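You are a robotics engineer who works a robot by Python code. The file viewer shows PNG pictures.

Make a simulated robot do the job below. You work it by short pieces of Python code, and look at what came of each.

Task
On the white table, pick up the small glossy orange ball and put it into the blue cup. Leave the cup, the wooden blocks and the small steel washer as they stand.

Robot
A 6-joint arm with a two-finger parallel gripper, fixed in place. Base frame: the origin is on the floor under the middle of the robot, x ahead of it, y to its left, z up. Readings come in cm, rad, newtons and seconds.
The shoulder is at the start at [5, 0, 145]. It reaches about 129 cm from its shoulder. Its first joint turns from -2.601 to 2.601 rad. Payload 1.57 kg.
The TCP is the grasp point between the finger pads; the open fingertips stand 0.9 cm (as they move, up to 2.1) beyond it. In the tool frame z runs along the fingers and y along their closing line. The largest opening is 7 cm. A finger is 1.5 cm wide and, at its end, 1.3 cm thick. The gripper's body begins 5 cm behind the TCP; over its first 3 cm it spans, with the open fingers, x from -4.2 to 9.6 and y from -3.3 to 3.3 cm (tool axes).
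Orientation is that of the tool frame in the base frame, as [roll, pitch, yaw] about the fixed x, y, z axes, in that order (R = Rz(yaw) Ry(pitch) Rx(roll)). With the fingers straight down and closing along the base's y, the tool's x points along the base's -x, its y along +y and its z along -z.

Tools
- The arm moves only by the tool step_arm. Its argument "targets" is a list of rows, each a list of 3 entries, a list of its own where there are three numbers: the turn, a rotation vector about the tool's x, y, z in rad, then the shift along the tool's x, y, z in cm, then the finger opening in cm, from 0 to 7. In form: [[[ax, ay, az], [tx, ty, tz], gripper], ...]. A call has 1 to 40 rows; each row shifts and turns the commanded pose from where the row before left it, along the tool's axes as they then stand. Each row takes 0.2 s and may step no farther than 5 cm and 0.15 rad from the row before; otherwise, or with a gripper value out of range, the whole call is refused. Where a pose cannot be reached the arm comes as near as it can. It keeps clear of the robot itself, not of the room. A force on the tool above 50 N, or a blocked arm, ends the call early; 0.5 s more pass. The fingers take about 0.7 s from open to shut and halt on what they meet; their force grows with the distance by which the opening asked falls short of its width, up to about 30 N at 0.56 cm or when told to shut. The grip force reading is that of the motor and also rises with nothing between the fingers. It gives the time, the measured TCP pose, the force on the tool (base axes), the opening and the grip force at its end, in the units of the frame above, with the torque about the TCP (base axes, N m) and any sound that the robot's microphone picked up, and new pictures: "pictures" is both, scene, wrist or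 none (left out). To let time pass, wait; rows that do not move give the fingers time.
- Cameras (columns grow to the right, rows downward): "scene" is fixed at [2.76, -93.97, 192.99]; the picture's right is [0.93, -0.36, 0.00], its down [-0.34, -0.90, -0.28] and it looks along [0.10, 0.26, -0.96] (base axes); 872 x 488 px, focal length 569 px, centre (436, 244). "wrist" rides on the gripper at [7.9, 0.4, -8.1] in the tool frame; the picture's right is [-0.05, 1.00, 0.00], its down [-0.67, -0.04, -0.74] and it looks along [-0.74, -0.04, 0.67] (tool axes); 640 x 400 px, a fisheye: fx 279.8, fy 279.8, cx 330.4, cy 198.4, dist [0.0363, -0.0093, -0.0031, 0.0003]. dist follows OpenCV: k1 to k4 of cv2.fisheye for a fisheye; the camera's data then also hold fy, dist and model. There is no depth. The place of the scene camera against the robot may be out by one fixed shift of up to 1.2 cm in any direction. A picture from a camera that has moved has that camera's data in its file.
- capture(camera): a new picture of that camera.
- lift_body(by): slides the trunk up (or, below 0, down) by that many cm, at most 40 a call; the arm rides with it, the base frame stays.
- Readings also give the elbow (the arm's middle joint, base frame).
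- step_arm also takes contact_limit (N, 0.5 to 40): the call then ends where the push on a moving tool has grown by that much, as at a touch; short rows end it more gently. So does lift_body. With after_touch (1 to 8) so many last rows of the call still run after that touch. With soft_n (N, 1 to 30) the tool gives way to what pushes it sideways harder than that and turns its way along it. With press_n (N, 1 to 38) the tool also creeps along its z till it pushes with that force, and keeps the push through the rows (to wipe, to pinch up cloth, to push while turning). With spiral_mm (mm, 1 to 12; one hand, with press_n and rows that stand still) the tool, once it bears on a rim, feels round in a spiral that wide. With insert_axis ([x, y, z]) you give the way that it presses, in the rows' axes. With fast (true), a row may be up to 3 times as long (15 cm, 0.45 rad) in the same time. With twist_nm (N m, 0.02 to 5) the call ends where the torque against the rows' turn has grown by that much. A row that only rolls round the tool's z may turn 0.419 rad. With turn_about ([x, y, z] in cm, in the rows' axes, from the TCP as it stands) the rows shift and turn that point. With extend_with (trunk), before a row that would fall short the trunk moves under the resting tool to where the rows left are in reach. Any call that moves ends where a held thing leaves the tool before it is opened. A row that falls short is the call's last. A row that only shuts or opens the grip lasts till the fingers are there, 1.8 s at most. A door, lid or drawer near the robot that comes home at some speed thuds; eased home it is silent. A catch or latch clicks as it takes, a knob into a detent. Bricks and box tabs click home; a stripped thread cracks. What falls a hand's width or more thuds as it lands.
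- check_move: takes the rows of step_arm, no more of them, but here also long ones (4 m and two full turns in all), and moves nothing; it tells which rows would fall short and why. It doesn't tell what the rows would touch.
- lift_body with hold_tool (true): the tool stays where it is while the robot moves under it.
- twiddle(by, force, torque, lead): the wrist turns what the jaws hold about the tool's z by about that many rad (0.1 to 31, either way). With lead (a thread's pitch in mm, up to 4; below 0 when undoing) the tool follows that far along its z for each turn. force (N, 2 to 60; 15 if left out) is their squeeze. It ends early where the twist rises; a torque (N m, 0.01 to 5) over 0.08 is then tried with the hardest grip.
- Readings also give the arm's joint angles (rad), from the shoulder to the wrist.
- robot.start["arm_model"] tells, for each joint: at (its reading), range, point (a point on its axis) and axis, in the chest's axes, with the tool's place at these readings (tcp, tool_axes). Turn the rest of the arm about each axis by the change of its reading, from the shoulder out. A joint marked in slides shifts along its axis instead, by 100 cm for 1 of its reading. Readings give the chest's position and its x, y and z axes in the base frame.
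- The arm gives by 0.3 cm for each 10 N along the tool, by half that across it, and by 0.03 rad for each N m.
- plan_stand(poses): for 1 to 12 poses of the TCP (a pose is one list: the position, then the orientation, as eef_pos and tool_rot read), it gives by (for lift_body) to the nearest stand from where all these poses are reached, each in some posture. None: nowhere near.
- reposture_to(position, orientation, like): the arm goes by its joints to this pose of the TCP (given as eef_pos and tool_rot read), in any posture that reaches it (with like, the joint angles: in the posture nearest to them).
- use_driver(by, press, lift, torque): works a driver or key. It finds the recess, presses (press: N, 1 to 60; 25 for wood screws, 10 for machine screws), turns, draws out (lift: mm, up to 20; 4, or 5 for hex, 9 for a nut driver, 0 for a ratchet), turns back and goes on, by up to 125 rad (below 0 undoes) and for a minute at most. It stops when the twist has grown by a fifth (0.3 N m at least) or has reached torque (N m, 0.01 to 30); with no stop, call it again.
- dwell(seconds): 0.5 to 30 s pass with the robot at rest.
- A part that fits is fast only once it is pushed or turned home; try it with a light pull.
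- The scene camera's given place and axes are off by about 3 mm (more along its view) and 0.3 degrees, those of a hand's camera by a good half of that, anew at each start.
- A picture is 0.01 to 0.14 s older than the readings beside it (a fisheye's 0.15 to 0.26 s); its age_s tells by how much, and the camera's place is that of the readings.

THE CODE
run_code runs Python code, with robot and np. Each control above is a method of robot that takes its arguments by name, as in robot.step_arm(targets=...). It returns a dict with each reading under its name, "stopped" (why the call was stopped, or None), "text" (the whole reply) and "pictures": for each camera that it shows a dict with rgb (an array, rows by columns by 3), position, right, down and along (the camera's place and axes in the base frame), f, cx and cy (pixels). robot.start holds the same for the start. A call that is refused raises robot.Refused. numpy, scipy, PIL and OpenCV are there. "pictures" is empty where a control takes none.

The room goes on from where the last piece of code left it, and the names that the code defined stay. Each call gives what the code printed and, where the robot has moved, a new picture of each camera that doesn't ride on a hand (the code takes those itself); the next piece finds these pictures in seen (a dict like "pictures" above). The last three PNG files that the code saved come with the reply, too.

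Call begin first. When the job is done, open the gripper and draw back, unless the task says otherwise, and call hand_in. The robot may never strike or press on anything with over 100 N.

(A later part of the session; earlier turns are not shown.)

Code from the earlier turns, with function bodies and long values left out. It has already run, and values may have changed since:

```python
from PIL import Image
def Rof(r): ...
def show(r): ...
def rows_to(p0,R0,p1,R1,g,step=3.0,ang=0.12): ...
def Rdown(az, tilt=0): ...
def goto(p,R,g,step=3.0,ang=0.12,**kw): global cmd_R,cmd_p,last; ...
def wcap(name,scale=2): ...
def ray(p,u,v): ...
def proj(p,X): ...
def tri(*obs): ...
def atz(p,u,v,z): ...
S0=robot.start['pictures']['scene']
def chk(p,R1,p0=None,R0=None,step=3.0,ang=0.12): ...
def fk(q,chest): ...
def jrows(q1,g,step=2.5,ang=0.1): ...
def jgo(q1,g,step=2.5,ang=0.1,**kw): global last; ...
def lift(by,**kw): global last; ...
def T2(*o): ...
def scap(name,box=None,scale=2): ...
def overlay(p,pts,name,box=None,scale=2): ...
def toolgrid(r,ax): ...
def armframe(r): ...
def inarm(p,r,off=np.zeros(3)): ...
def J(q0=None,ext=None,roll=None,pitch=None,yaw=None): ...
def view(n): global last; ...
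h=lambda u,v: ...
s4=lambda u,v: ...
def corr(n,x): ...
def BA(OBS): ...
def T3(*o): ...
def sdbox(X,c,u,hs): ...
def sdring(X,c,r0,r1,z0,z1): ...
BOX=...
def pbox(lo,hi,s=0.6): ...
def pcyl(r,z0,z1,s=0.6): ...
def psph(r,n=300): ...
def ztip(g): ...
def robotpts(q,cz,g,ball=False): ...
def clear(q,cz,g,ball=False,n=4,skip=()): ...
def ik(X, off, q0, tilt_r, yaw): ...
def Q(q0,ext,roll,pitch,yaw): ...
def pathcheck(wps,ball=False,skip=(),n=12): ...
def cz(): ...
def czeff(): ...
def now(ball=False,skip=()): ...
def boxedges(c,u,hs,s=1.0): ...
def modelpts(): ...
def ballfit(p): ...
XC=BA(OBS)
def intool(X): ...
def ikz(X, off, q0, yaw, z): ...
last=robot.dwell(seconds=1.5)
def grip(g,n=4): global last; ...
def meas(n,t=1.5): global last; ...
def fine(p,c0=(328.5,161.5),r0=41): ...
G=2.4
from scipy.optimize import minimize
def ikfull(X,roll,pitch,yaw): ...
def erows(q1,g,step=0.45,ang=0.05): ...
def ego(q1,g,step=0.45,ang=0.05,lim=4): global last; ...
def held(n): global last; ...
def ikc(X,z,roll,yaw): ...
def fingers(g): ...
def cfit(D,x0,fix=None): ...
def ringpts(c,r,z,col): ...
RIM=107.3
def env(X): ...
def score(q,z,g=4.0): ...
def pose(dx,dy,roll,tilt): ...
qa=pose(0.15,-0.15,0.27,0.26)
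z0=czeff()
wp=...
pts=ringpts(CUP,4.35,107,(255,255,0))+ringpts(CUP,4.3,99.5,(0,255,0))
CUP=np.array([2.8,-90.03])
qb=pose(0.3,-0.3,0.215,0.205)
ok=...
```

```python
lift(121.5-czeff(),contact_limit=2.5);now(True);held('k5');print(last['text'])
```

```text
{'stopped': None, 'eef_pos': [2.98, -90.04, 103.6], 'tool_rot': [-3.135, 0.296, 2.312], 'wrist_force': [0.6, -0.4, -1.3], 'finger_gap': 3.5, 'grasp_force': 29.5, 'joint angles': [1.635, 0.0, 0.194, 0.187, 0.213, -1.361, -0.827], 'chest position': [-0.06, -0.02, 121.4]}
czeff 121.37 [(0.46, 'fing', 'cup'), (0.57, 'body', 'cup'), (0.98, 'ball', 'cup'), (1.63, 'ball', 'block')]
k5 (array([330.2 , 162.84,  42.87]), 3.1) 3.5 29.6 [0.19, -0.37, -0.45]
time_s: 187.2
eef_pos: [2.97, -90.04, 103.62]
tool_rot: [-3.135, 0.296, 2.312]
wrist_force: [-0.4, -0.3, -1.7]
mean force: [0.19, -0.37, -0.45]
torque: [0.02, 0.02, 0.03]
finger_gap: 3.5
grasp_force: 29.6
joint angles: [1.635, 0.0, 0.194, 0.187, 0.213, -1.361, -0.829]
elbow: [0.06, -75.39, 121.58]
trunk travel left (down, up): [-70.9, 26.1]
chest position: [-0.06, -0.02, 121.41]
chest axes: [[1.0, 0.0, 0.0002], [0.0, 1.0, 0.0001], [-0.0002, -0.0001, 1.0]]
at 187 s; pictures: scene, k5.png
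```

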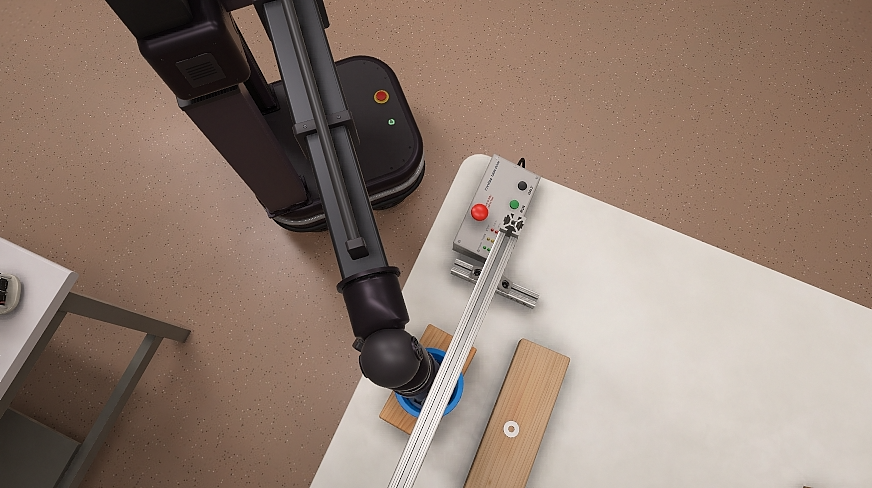

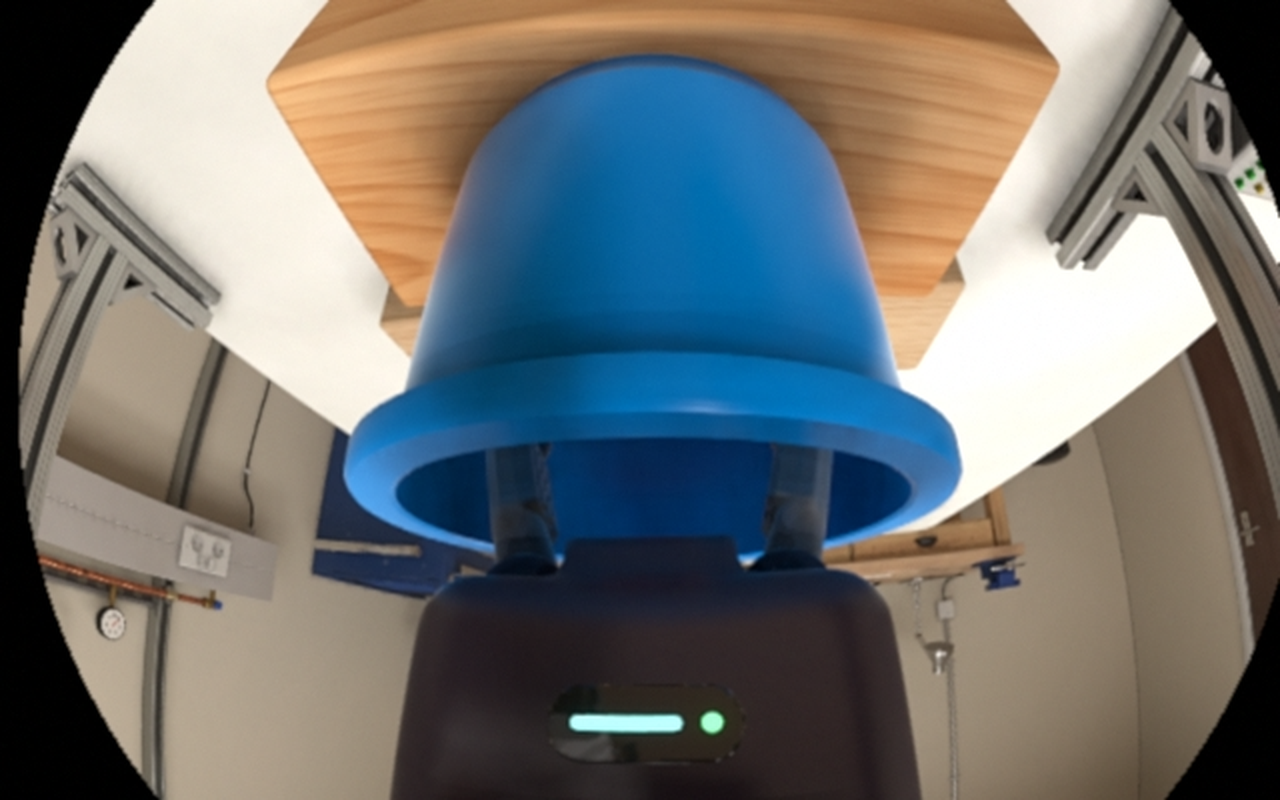

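```python
grip(3.9,6);print(last['text'])
last=robot.dwell(seconds=1.5);print(last.get('mean force'),last['finger_gap'],last['grasp_force'])
lift(124.3-czeff(),contact_limit=2.5);now();view('r0')
```

```text
time_s: 188.8
eef_pos: [2.94, -90.04, 103.62]
tool_rot: [-3.135, 0.296, 2.312]
wrist_force: [0.3, 0.2, -0.2]
mean force: [-0.01, 0.05, 0.01]
torque: [-0.03, 0.01, 0.01]
finger_gap: 3.96
grasp_force: 0.0
joint angles: [1.637, 0.0, 0.194, 0.187, 0.213, -1.361, -0.829]
elbow: [-0.14, -75.82, 121.65]
joints allow a turn about the tool's z of: [3.84, -2.094]
trunk travel left (down, up): [-70.9, 26.1]
chest position: [-0.06, -0.02, 121.41]
chest axes: [[1.0, 0.0, 0.0002], [0.0, 1.0, 0.0001], [-0.0002, -0.0001, 1.0]]
[-0.19, -0.01, 0.16] 3.96 0.0
{'stopped': None, 'eef_pos': [2.96, -90.11, 106.44], 'tool_rot': [-3.135, 0.296, 2.312], 'wrist_force': [0.0, -0.3, 0.2], 'finger_gap': 3.96, 'grasp_force': 0.1, 'joint angles': [1.637, 0.0, 0.194, 0.187, 0.213, -1.361, -0.829], 'chest position': [0.02, -0.09, 124.34]}
czeff 124.21 [(0.52, 'fing', 'cup'), (1.22, 'yoke', 'rail'), (2.19, 'wrist', 'rail'), (3.41, 'body', 'cup')]
at 193 s; pictures: scene, r0.png
```

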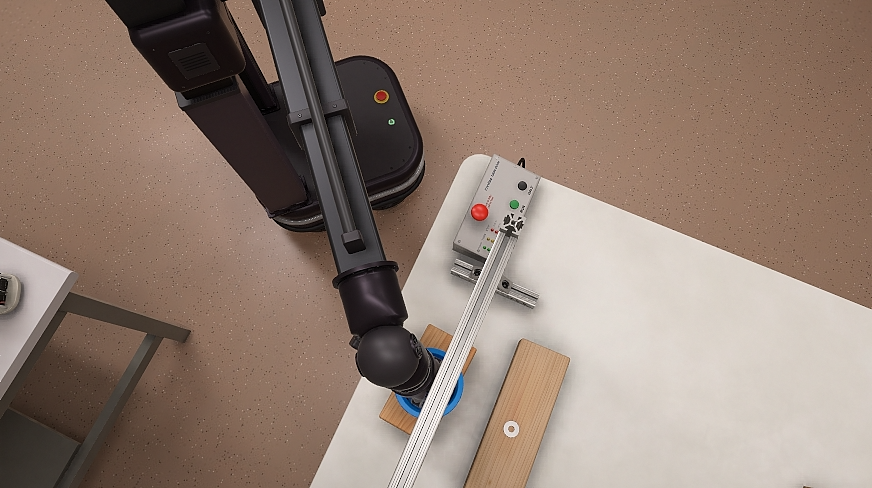

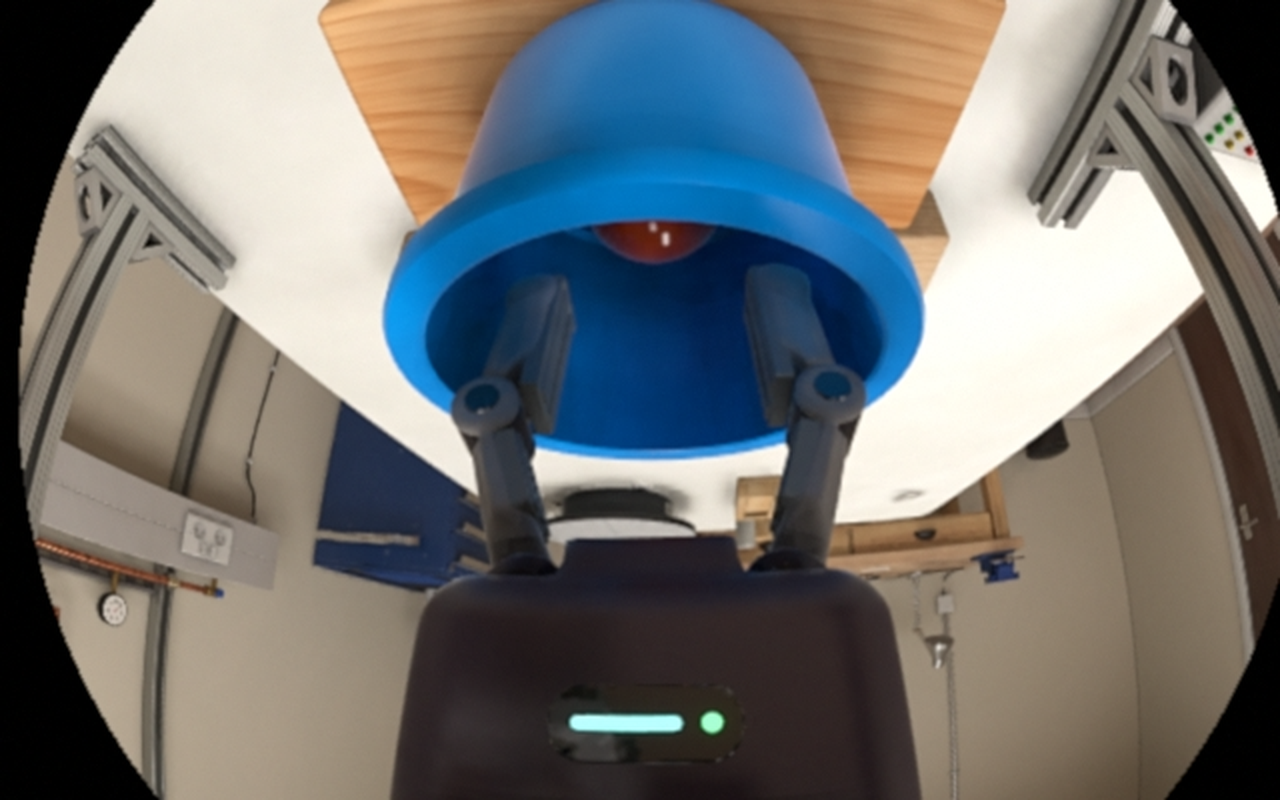

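```python
g=3.9;z0=czeff()
qc=ikc(np.array([CUP[0],CUP[1],109.6]),126.6,0.25,-0.9)
qd=qc.copy();qd[2]=qd[3]=0.05;qd[0]=1.63
wp=[(np.array(last['joint angles']),z0,g),(qa,z0,g),(qa,126.6,g),(qc,126.6,g),(qc,129,g),(qd,129,g)]
pathcheck(wp,n=8)
ok=ego(qa,g,step=0.25,ang=0.02,lim=2.5);now()
if ok: lift(126.6-czeff(),contact_limit=2.5);ok=last['stopped'] is None;now()
if ok: ok=ego(qc,g,step=0.3,ang=0.03,lim=2.5);now()
if ok: lift(129-czeff(),contact_limit=2.5);ok=last['stopped'] is None;now()
view('r1')
```

```text
to [  2.8 -89.9 106.9] [((0.54, np.float64(0.0)), ('fing', 'cup')), ((1.23, np.float64(0.0)), ('yoke', 'rail')), ((2.19, np.float64(0.0)), ('wrist', 'rail')), ((3.4, np.float64(0.0)), ('body', 'cup'))]
to [  2.8 -89.9 109.3] [((0.71, np.float64(0.0)), ('fing', 'cup')), ((1.72, np.float64(1.0)), ('yoke', 'rail')), ((2.81, np.float64(1.0)), ('body', 'rail')), ((3.58, np.float64(0.0)), ('body', 'cup'))]
to [  2.7 -89.7 110.2] [((0.93, np.float64(0.0)), ('fing', 'cup')), ((1.72, np.float64(0.0)), ('yoke', 'rail')), ((2.14, np.float64(1.0)), ('body', 'rail')), ((3.9, np.float64(0.0)), ('wrist', 'rail'))]
to [  2.7 -89.7 112.6] [((0.85, np.float64(1.0)), ('body', 'rail')), ((1.34, np.float64(0.0)), ('fing', 'cup')), ((1.69, np.float64(1.0)), ('yoke', 'rail')), ((4.91, np.float64(1.0)), ('fing', 'rail'))]
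to [  5.3 -65.9 112.6] [((0.85, np.float64(0.0)), ('body', 'rail')), ((1.69, np.float64(0.0)), ('yoke', 'rail')), ((3.0, np.float64(0.14)), ('fing', 'cup')), ((4.91, np.float64(0.0)), ('fing', 'rail'))]
{'stopped': None, 'eef_pos': [2.78, -89.84, 106.97], 'tool_rot': [-3.138, 0.37, 2.296], 'wrist_force': [0.0, 0.4, 0.4], 'finger_gap': 3.96, 'grasp_force': 0.0, 'joint angles': [1.648, 0.0, 0.188, 0.182, 0.269, -1.312, -0.836], 'chest position': [0.03, -0.09, 124.31]}
czeff 124.29 [(0.59, 'fing', 'cup'), (2.24, 'yoke', 'rail'), (3.62, 'wrist', 'rail'), (3.67, 'body', 'cup')]
{'stopped': None, 'eef_pos': [2.77, -89.91, 109.26], 'tool_rot': [-3.138, 0.37, 2.296], 'wrist_force': [-0.6, 0.4, -0.4], 'finger_gap': 3.96, 'grasp_force': 0.0, 'joint angles': [1.649, 0.0, 0.188, 0.182, 0.269, -1.312, -0.836], 'chest position': [-0.08, -0.07, 126.77]}
czeff 126.58 [(0.88, 'fing', 'cup'), (1.73, 'yoke', 'rail'), (2.83, 'body', 'rail'), (3.9, 'wrist', 'rail')]
{'stopped': None, 'eef_pos': [2.62, -89.81, 110.31], 'tool_rot': [-2.964, 0.462, 2.38], 'wrist_force': [-0.5, 0.3, -0.5], 'finger_gap': 3.96, 'grasp_force': 0.1, 'joint angles': [1.644, 0.0, 0.173, 0.168, 0.251, -1.143, -0.897], 'chest position': [-0.08, -0.07, 126.76]}
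czeff 126.69 [(1.47, 'fing', 'cup'), (2.0, 'body', 'rail'), (2.38, 'yoke', 'rail'), (5.45, 'wrist', 'rail')]
{'stopped': None, 'eef_pos': [2.74, -89.78, 112.41], 'tool_rot': [-2.963, 0.463, 2.383], 'wrist_force': [-0.7, 0.0, -0.3], 'finger_gap': 3.96, 'grasp_force': 0.1, 'joint angles': [1.644, 0.0, 0.173, 0.168, 0.251, -1.141, -0.897], 'chest position': [0.08, -0.02, 128.85]}
czeff 128.78 [(0.88, 'body', 'rail'), (1.58, 'yoke', 'rail'), (3.04, 'fing', 'cup'), (5.03, 'fing', 'rail')]
at 202 s; pictures: scene, r1.png
```

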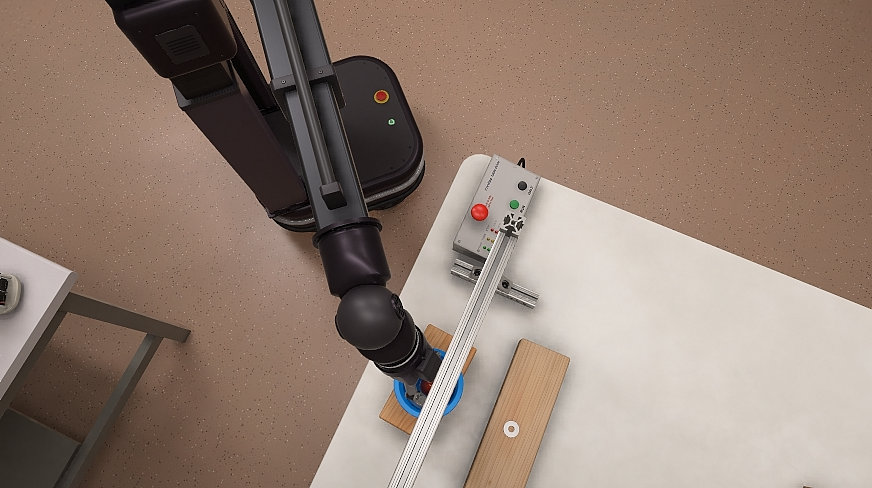

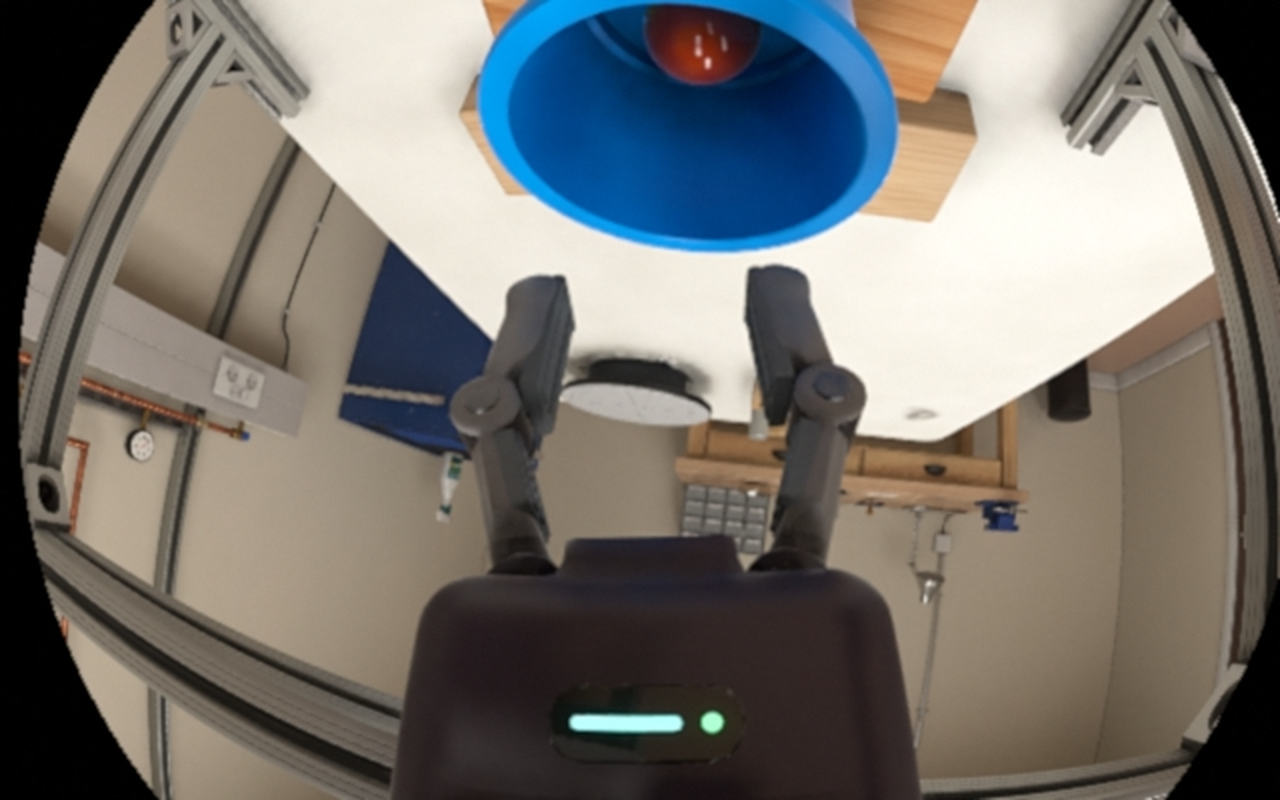

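```python
ok=ego(qd,3.9,step=1.2,lim=4);now()
if ok:
    jgo(Q(1.62,10,0,-1.45,-0.1),7,step=2,contact_limit=5);lift(14);view('r2')
last=robot.dwell(seconds=2);print(last['text'])
p=scap('send')
box=(350,140,610,488)
o=Image.new('RGB',(260*3*2,348*3))
for i,s in enumerate([S0,p]): o.paste(Image.fromarray(s['rgb']).crop(box).resize((780,1044),Image.LANCZOS),(780*i,0))
o.save('send.png')
```

```text
{'stopped': None, 'eef_pos': [5.15, -65.91, 112.49], 'tool_rot': [-2.964, 0.46, 2.398], 'wrist_force': [0.3, 0.3, 1.0], 'finger_gap': 3.92, 'grasp_force': 0.0, 'joint angles': [1.632, 0.0, 0.054, 0.047, 0.253, -1.145, -0.902], 'chest position': [-0.09, 0.06, 128.97]}
czeff 128.88 [(14.33, 'body', 'postA'), (14.35, 'fing', 'postA'), (14.49, 'body', 'gus2'), (14.54, 'body', 'gus')]
{'stopped': None, 'eef_pos': [2.06, -60.14, 110.55], 'tool_rot': [-3.129, 0.125, 1.623], 'wrist_force': [-0.2, -0.7, 0.9], 'finger_gap': 7.01, 'grasp_force': 0.1, 'joint angles': [1.62, 0.0, 0.052, 0.047, -0.002, -1.445, -0.099], 'chest position': [-0.09, 0.07, 128.95]}
{'stopped': None, 'eef_pos': [2.08, -60.18, 124.45], 'tool_rot': [-3.129, 0.125, 1.623], 'wrist_force': [-0.3, -0.6, -0.5], 'finger_gap': 7.01, 'grasp_force': 0.0, 'joint angles': [1.62, 0.0, 0.052, 0.047, -0.002, -1.445, -0.101], 'chest position': [-0.11, -0.08, 143.0]}
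time_s: 220.0
eef_pos: [2.08, -60.18, 124.46]
tool_rot: [-3.129, 0.125, 1.623]
wrist_force: [0.0, 0.9, 0.8]
mean force: [-0.09, 0.06, -0.03]
torque: [0.01, 0.02, -0.04]
finger_gap: 7.01
grasp_force: 0.2
joint angles: [1.62, 0.0, 0.052, 0.047, -0.002, -1.445, -0.101]
elbow: [2.6, -48.09, 142.96]
trunk travel left (down, up): [-92.5, 4.5]
chest position: [-0.1, -0.07, 143.0]
chest axes: [[1.0, 0.0, 0.0002], [0.0, 1.0, 0.0], [-0.0002, 0.0, 1.0]]
at 220 s; pictures: scene, r2.png, send.png
```

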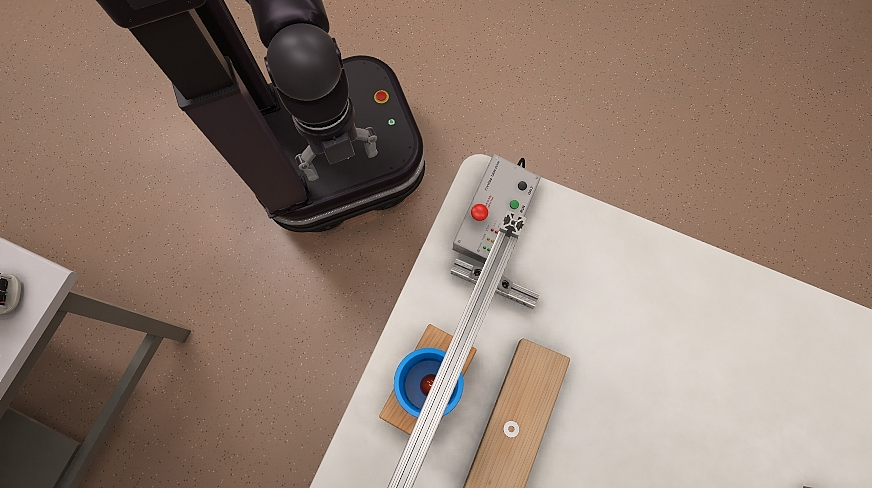

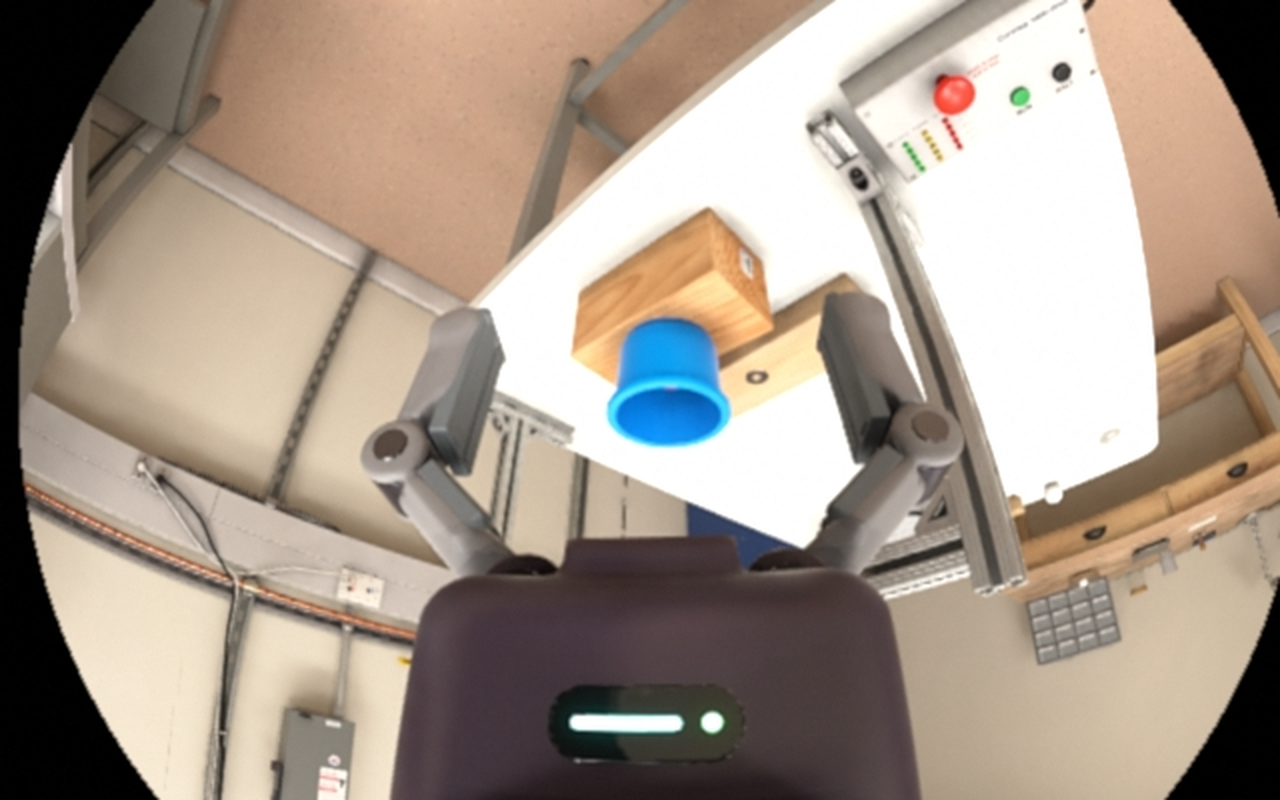

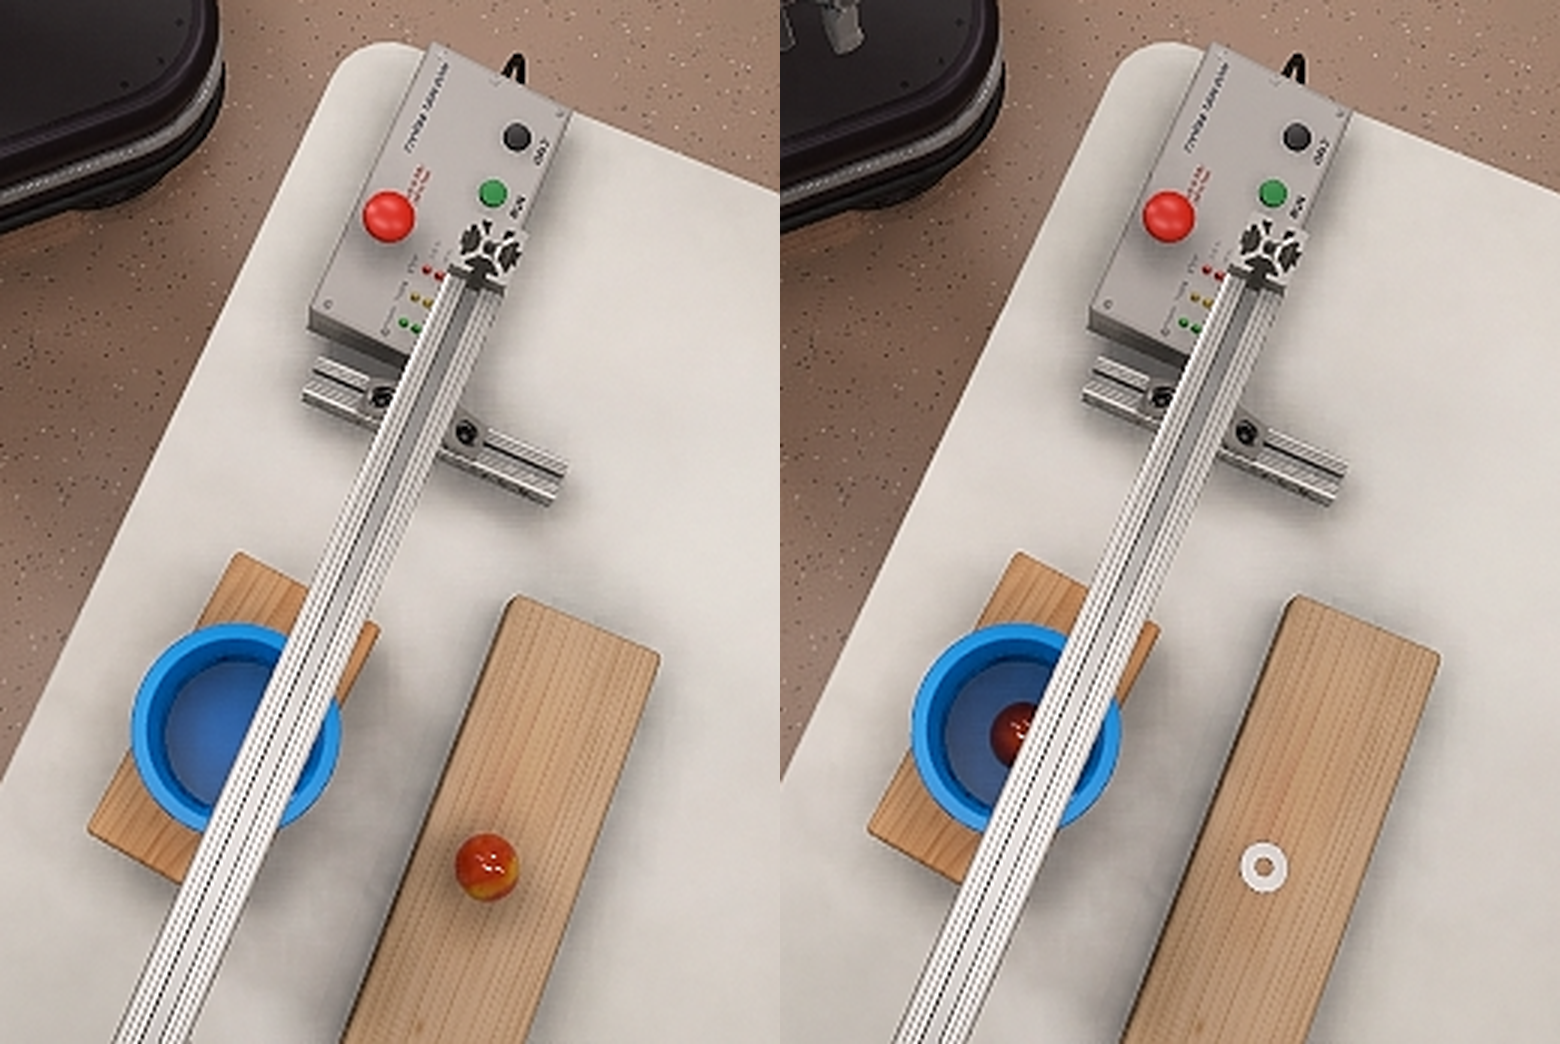

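Request:
hand_in()

```text
Handed in.
```

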